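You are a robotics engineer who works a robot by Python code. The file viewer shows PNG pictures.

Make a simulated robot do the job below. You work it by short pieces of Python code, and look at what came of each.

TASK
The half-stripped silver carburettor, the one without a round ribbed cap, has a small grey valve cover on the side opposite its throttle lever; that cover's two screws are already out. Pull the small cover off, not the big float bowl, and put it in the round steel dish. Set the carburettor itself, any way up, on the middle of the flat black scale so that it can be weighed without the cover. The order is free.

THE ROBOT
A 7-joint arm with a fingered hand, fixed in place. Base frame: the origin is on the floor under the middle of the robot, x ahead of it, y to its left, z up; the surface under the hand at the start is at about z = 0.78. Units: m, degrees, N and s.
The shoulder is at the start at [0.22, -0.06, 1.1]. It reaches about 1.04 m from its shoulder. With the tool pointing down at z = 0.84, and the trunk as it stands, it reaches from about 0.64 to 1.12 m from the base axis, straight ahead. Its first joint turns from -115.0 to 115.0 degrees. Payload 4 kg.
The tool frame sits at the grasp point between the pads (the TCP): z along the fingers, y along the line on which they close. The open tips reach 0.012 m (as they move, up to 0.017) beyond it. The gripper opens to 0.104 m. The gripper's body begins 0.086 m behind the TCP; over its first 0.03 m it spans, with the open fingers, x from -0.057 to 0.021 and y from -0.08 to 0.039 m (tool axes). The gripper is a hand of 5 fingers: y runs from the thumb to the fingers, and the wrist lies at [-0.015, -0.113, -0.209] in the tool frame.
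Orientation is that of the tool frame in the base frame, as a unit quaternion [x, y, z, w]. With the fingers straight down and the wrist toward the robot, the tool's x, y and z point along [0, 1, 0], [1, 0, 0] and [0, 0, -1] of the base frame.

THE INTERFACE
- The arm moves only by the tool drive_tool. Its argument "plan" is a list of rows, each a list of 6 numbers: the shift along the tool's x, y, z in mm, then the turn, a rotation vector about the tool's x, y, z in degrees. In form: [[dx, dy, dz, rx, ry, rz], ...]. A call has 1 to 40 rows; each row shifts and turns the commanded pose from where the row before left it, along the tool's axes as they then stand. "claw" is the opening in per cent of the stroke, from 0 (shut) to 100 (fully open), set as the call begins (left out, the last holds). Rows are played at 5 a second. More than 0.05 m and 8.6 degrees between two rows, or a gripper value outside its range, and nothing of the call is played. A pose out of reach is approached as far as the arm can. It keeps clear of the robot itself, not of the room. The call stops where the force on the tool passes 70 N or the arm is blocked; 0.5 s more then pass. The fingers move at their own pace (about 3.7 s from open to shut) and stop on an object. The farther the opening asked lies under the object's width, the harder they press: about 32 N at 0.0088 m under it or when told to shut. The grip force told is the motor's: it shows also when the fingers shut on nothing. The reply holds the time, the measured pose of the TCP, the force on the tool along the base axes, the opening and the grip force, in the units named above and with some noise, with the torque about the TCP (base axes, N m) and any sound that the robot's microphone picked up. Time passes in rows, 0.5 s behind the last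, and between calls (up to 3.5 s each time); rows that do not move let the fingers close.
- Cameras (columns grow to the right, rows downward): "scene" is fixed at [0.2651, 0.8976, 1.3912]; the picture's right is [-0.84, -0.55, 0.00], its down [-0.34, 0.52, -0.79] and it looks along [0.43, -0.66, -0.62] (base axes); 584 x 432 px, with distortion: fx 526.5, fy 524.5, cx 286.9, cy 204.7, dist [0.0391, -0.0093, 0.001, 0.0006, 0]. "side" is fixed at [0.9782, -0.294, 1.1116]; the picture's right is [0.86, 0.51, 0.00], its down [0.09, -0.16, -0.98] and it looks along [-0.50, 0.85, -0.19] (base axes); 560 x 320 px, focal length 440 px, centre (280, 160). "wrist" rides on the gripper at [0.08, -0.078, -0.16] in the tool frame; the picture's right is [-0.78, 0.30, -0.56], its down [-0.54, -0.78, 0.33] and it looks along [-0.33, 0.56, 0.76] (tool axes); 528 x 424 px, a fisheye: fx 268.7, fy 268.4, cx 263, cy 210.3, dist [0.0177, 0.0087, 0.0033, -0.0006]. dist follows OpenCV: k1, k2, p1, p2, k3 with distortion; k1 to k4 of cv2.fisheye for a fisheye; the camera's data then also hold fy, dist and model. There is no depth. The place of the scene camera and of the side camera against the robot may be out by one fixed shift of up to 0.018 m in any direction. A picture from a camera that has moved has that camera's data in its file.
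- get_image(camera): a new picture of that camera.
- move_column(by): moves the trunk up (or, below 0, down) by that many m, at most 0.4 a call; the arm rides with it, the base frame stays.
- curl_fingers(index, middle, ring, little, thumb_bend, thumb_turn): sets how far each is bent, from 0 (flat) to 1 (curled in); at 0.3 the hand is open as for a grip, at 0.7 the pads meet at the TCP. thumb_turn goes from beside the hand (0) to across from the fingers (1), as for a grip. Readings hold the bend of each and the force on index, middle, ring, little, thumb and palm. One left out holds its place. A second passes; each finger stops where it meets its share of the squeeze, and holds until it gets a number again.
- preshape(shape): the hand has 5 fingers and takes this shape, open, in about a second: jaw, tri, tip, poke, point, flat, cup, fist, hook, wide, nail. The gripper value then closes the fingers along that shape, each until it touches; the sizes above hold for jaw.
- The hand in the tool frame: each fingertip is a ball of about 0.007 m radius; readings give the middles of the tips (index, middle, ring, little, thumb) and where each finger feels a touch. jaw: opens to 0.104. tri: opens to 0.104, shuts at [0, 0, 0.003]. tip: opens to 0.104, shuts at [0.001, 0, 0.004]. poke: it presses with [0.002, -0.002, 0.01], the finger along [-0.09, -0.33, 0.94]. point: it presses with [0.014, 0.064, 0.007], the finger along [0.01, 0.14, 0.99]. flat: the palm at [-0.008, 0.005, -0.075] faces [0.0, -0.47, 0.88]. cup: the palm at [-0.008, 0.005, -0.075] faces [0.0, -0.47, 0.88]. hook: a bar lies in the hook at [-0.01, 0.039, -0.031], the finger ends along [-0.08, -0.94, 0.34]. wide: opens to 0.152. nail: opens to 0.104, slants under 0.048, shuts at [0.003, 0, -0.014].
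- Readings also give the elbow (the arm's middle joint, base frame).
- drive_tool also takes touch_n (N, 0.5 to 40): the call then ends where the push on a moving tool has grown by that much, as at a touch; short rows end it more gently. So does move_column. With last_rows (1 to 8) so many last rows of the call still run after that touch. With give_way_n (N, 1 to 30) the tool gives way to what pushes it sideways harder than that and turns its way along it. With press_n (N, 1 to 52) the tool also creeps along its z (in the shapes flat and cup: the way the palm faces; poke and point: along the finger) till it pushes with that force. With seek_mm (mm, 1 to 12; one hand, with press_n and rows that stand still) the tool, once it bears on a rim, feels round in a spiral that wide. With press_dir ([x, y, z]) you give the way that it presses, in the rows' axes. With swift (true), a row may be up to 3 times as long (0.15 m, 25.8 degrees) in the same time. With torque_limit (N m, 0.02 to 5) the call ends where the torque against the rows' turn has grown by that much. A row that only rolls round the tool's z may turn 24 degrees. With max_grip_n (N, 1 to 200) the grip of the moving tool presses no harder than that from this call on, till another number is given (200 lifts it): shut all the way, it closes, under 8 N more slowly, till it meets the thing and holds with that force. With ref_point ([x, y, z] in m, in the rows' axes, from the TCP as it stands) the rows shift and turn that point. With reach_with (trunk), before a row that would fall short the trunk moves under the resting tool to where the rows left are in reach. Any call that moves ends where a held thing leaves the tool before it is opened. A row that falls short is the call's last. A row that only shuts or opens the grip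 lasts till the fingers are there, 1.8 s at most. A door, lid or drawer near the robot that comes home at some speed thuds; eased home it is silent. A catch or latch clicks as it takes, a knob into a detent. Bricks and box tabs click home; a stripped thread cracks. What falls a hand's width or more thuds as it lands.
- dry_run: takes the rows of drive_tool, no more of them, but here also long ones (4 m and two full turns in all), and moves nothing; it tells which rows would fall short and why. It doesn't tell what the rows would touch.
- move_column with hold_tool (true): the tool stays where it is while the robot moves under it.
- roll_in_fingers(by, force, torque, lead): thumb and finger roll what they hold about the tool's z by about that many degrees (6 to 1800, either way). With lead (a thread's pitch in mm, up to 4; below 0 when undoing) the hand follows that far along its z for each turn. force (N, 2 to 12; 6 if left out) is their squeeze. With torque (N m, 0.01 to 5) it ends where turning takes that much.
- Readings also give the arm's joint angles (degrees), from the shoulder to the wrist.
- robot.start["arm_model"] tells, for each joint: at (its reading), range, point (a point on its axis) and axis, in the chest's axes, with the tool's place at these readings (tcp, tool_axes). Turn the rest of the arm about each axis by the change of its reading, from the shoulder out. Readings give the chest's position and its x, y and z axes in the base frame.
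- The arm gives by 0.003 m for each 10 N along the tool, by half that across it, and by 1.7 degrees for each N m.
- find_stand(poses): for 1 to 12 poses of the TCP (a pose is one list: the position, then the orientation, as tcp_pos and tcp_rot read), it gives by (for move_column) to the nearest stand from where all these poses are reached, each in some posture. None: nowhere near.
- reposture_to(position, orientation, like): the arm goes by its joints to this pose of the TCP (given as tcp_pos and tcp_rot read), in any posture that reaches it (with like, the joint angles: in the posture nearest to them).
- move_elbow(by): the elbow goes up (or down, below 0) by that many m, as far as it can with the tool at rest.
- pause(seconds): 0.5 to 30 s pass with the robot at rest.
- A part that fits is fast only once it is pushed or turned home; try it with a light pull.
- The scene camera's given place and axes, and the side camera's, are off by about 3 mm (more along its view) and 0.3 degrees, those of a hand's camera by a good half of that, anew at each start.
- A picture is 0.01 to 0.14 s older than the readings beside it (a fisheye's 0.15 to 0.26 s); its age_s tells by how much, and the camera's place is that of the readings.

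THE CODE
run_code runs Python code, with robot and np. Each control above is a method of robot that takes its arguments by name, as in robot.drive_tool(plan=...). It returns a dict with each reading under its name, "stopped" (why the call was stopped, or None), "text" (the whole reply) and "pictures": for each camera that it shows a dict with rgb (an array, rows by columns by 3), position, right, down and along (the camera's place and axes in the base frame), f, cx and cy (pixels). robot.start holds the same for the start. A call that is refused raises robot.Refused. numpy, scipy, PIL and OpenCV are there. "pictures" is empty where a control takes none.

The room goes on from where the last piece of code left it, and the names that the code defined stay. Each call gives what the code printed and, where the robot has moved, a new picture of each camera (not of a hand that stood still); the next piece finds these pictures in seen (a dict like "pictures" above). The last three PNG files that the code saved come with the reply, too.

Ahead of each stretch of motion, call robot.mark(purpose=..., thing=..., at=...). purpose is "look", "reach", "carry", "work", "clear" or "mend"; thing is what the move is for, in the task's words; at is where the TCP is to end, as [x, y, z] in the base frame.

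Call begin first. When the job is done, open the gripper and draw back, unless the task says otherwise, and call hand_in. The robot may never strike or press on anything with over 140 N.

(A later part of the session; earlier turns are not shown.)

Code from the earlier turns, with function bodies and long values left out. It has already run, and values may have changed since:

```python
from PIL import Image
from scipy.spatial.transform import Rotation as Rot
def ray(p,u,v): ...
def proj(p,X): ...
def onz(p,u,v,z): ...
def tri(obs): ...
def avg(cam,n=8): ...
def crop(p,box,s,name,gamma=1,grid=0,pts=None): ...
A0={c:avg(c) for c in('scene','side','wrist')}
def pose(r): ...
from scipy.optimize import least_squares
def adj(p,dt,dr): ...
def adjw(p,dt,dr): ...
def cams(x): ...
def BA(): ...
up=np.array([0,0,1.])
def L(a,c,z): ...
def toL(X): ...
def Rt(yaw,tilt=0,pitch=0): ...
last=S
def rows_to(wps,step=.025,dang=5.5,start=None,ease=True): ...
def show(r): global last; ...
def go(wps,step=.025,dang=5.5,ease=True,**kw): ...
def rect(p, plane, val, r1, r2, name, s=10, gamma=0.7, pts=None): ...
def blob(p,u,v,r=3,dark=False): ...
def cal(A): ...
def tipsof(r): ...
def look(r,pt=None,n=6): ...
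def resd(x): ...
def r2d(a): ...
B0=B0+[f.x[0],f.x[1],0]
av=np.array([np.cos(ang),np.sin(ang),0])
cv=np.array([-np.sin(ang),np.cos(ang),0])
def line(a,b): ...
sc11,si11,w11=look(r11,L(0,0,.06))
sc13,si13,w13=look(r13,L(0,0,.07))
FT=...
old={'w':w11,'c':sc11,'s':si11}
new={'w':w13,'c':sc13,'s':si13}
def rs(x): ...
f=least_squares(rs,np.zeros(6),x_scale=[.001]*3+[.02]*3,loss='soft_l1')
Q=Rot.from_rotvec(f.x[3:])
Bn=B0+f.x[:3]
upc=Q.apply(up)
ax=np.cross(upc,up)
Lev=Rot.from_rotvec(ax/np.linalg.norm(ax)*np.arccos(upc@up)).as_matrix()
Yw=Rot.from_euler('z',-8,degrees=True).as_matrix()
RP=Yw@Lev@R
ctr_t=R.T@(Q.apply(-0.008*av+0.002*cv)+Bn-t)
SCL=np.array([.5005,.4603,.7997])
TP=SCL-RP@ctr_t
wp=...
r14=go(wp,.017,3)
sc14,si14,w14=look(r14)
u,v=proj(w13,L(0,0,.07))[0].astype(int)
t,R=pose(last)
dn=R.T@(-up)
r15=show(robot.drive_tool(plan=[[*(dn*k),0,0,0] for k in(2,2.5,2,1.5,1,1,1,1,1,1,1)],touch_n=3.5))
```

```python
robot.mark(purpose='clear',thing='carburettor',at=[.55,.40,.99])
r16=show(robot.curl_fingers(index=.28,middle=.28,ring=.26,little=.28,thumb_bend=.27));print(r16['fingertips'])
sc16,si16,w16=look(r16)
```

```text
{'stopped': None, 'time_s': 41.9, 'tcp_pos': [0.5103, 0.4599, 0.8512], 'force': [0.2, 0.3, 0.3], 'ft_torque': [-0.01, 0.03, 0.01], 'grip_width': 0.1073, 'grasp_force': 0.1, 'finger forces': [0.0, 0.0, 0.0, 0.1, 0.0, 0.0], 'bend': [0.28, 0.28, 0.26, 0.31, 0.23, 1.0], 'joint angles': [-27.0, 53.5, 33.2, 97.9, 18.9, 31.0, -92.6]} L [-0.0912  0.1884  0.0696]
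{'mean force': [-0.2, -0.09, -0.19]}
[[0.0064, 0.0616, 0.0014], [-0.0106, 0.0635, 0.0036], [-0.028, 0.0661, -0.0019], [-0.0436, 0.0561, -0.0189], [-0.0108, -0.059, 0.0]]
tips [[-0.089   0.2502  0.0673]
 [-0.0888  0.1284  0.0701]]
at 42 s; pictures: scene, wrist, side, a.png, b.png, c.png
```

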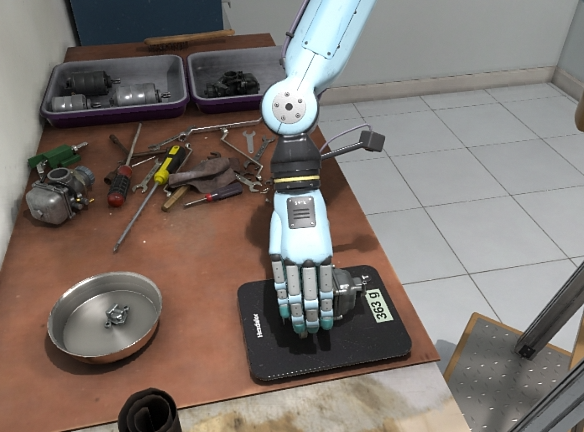

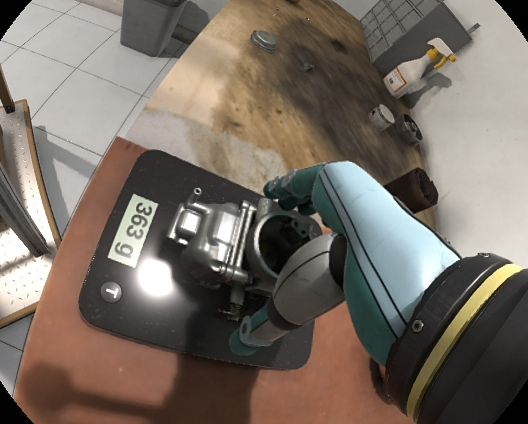

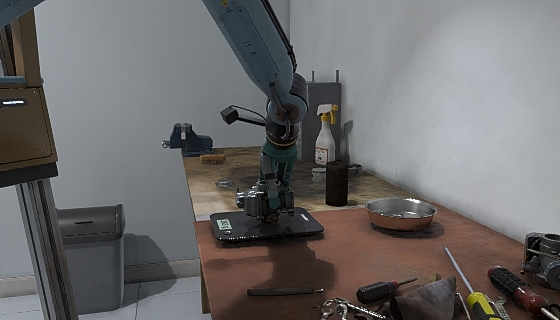

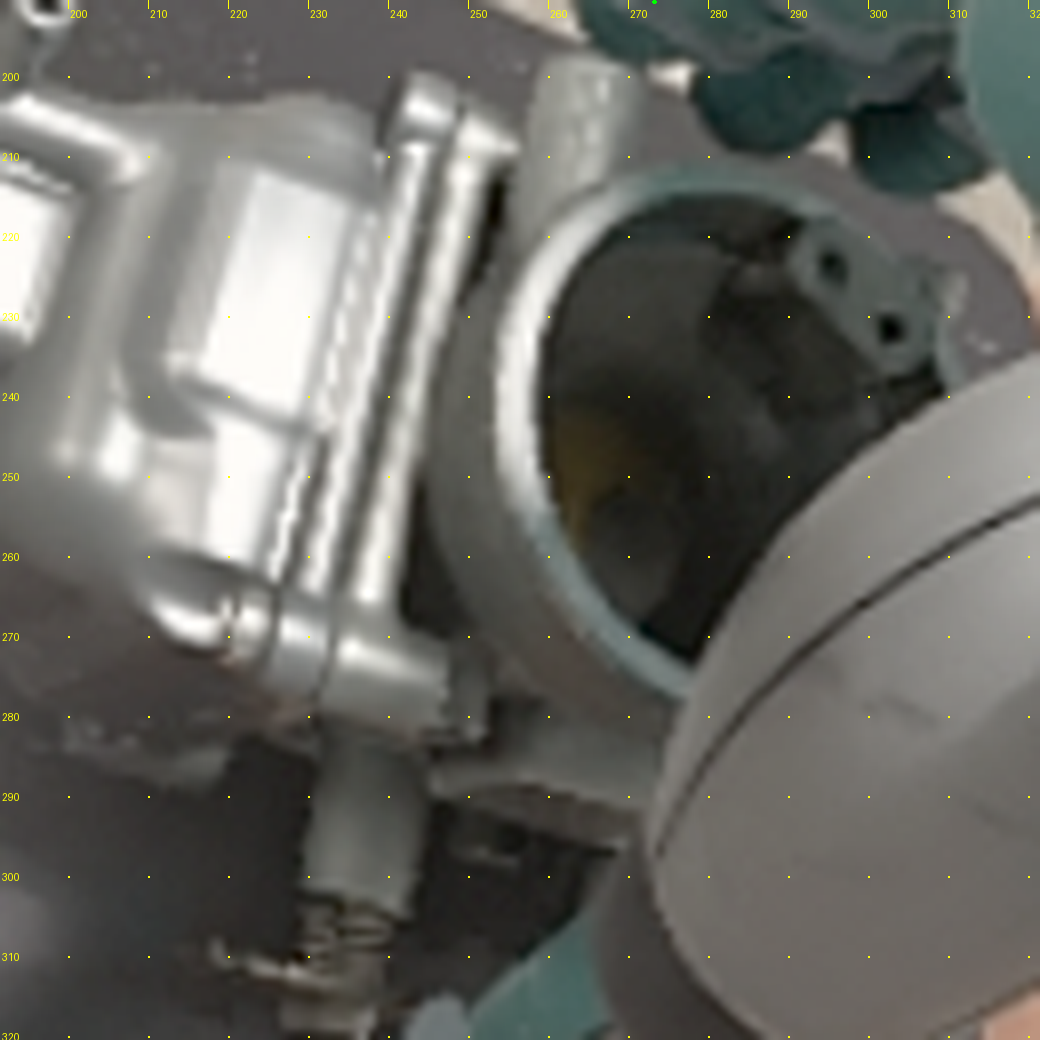

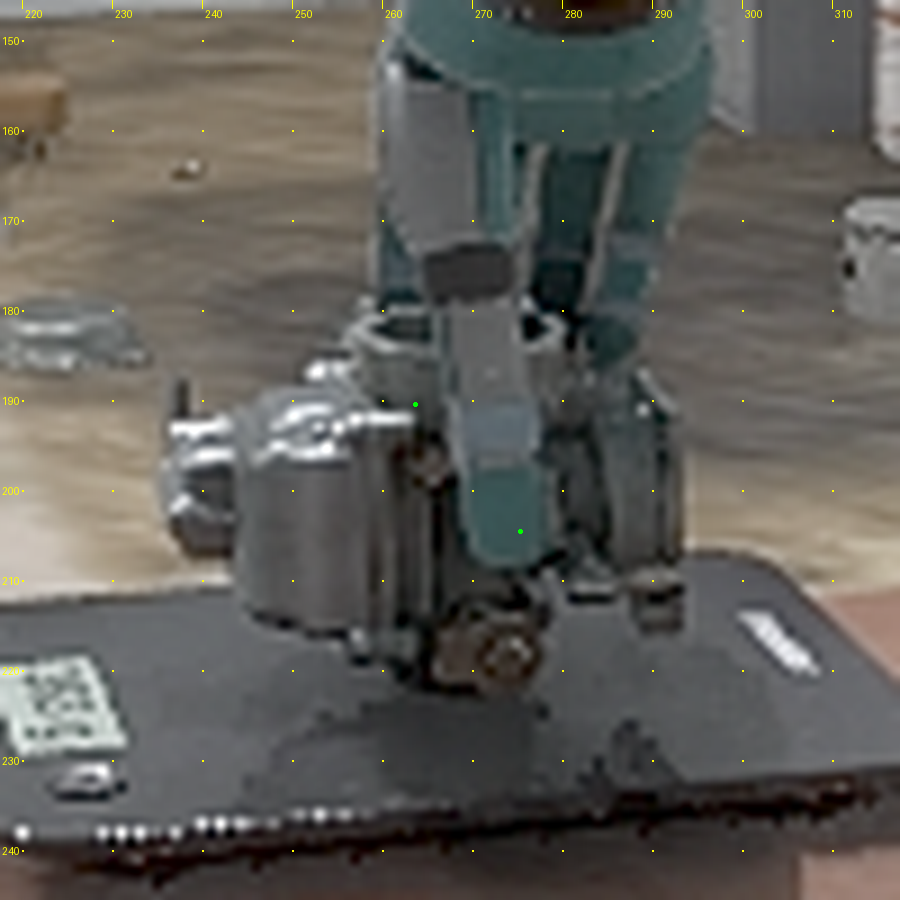

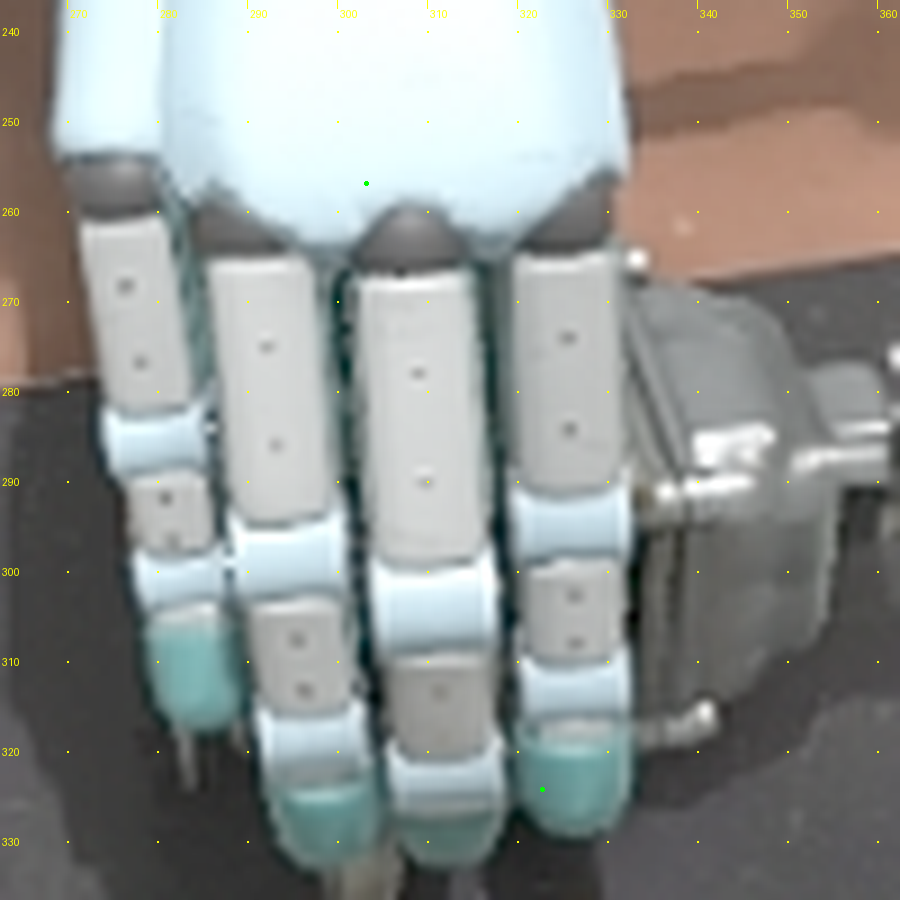

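```python
t,R=pose(last)
r17=go([(t+[0,0,.06],None),([.55,.40,.99],None)],.02)
A={c:avg(c,6) for c in('scene','side','wrist')};scF,siF,wF=cal(A)
ctr=np.array([SCL,SCL+[0,0,.0815]])
crop(scF,(225,245,425,395),5,'a.png',.7,10,ctr)
u,v=proj(wF,SCL+[0,0,.03])[0].astype(int);crop(wF,(u-100,v-90,u+100,v+90),5,'b.png',.7,10,ctr)
df=np.abs(scF['rgb'].astype(float)-A0['scene']['rgb']).mean(2);Image.fromarray(np.clip(df*4,0,255).astype(np.uint8)).resize((1168,864)).save('c.png')
```

```text
{'stopped': None, 'time_s': 44.6, 'tcp_pos': [0.5508, 0.399, 0.9901], 'force': [-0.1, -0.1, 0.0], 'ft_torque': [-0.01, 0.03, -0.04], 'grip_width': 0.1081, 'grasp_force': 0.1, 'finger forces': [0.0, 0.1, 0.0, 0.0, 0.0, 0.1], 'bend': [0.28, 0.28, 0.26, 0.3, 0.27, 1.0], 'joint angles': [-17.6, 38.6, 35.7, 99.6, 20.4, 45.9, -91.6]} L [-0.1036  0.1163  0.2085]
{"joints allow a turn about the tool's z of": [90.0, -140.0]}
at 45 s; pictures: scene, wrist, side, a.png, b.png, c.png
```

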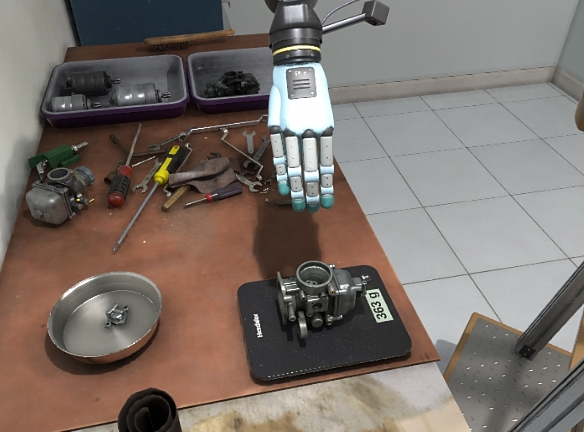

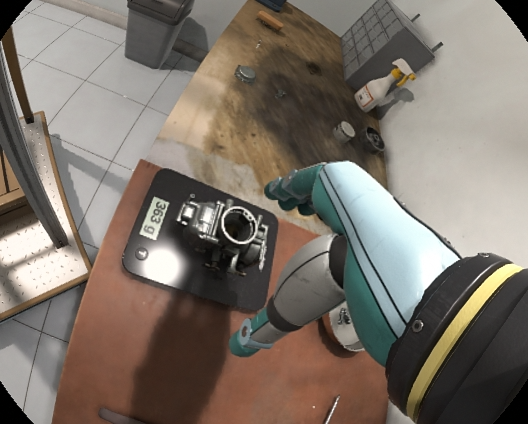

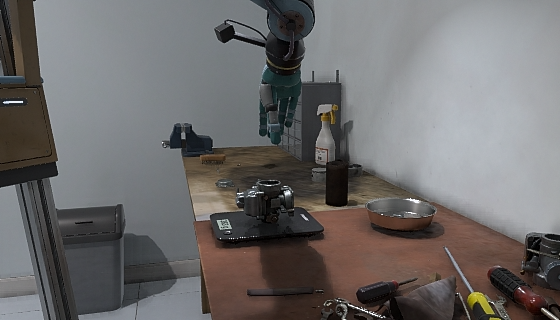

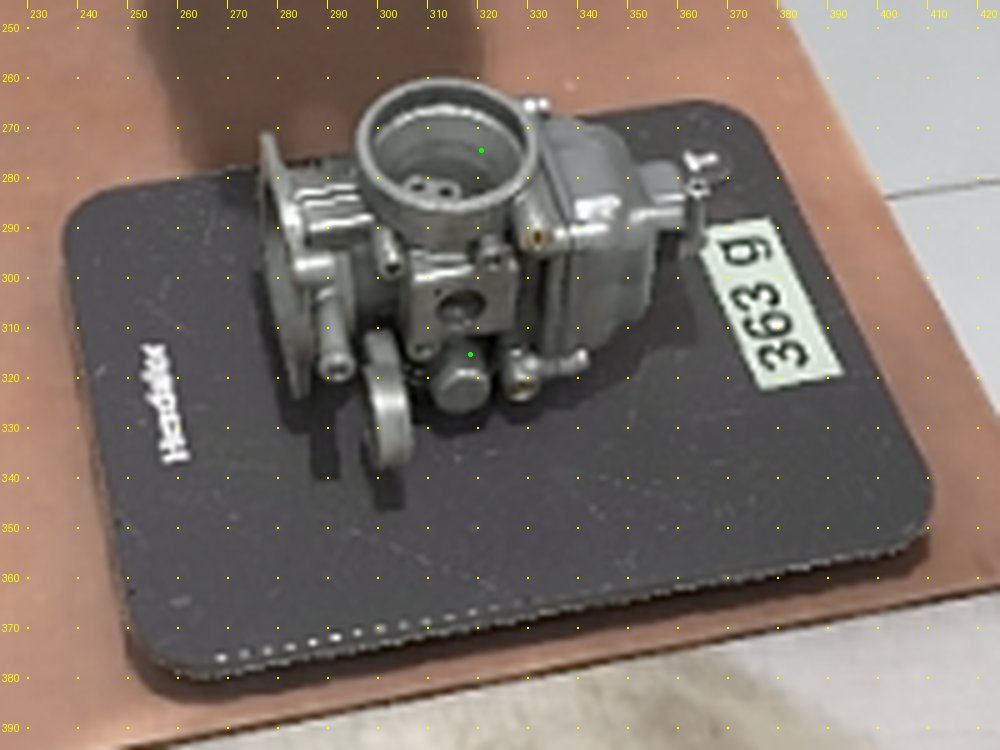

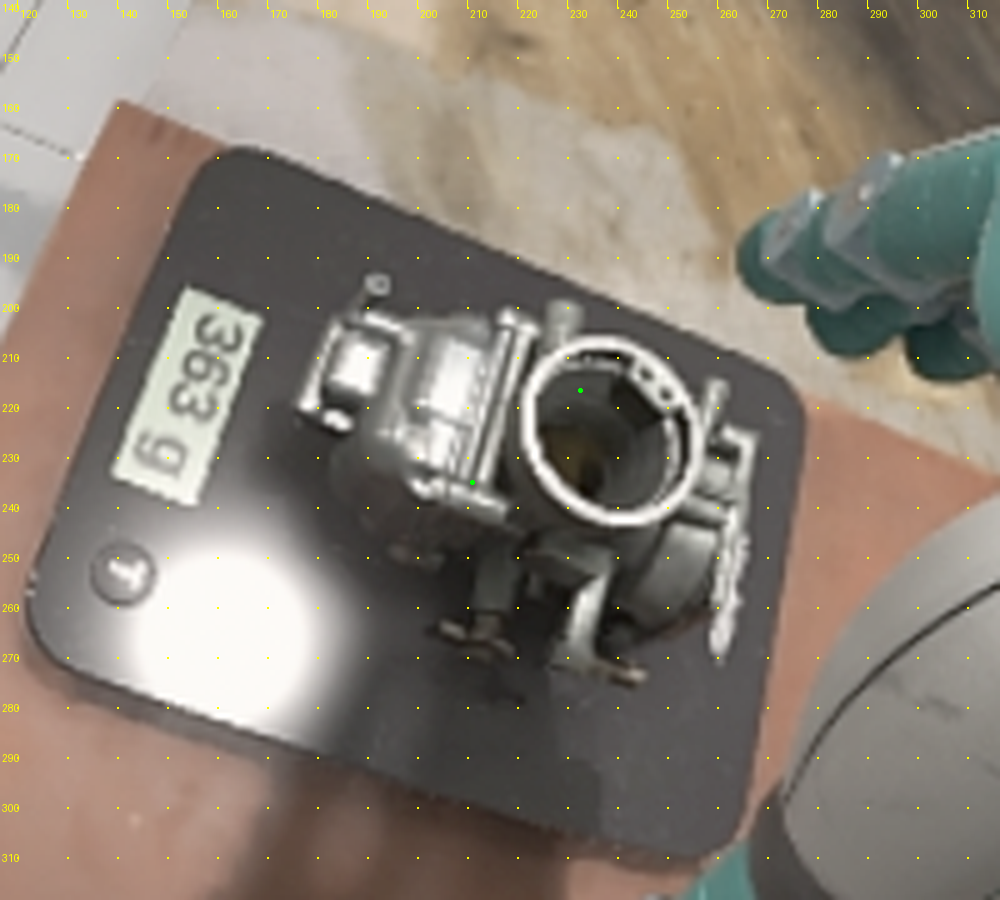

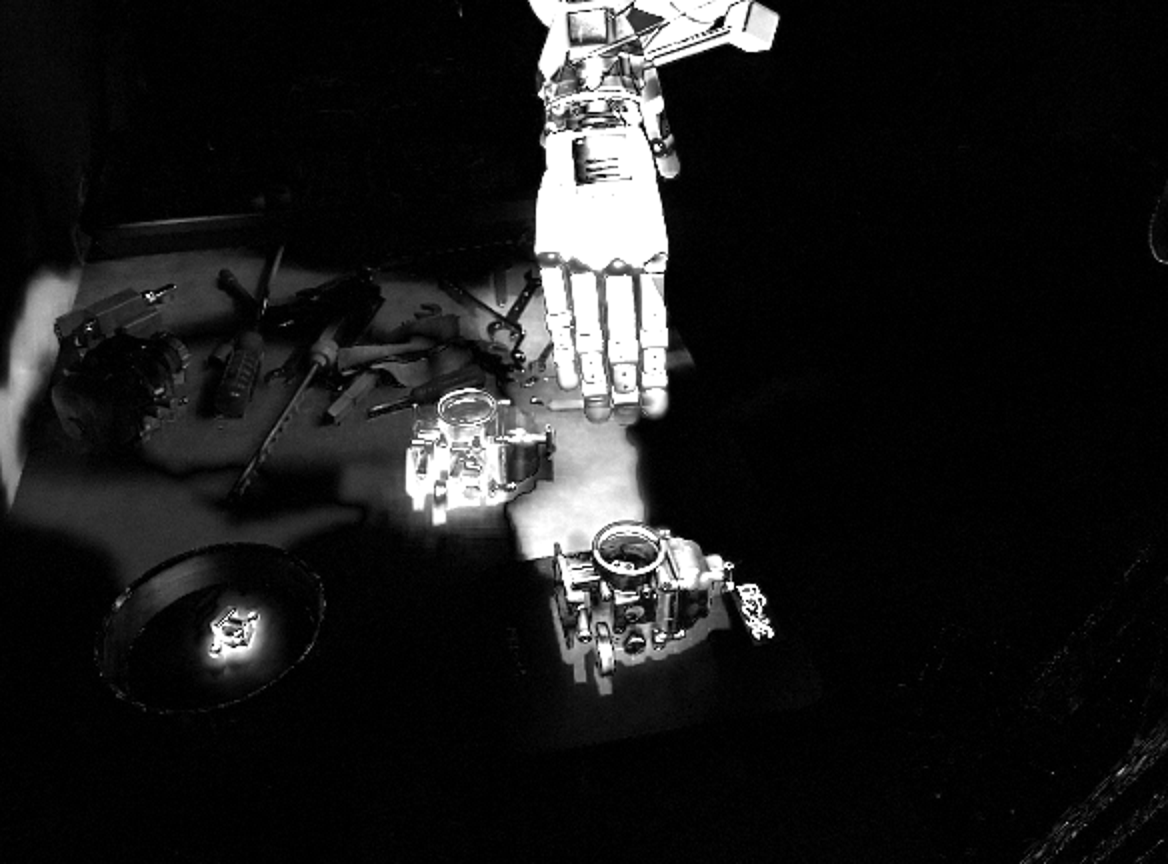

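Request:
hand_in()

```text
Handed in.
```

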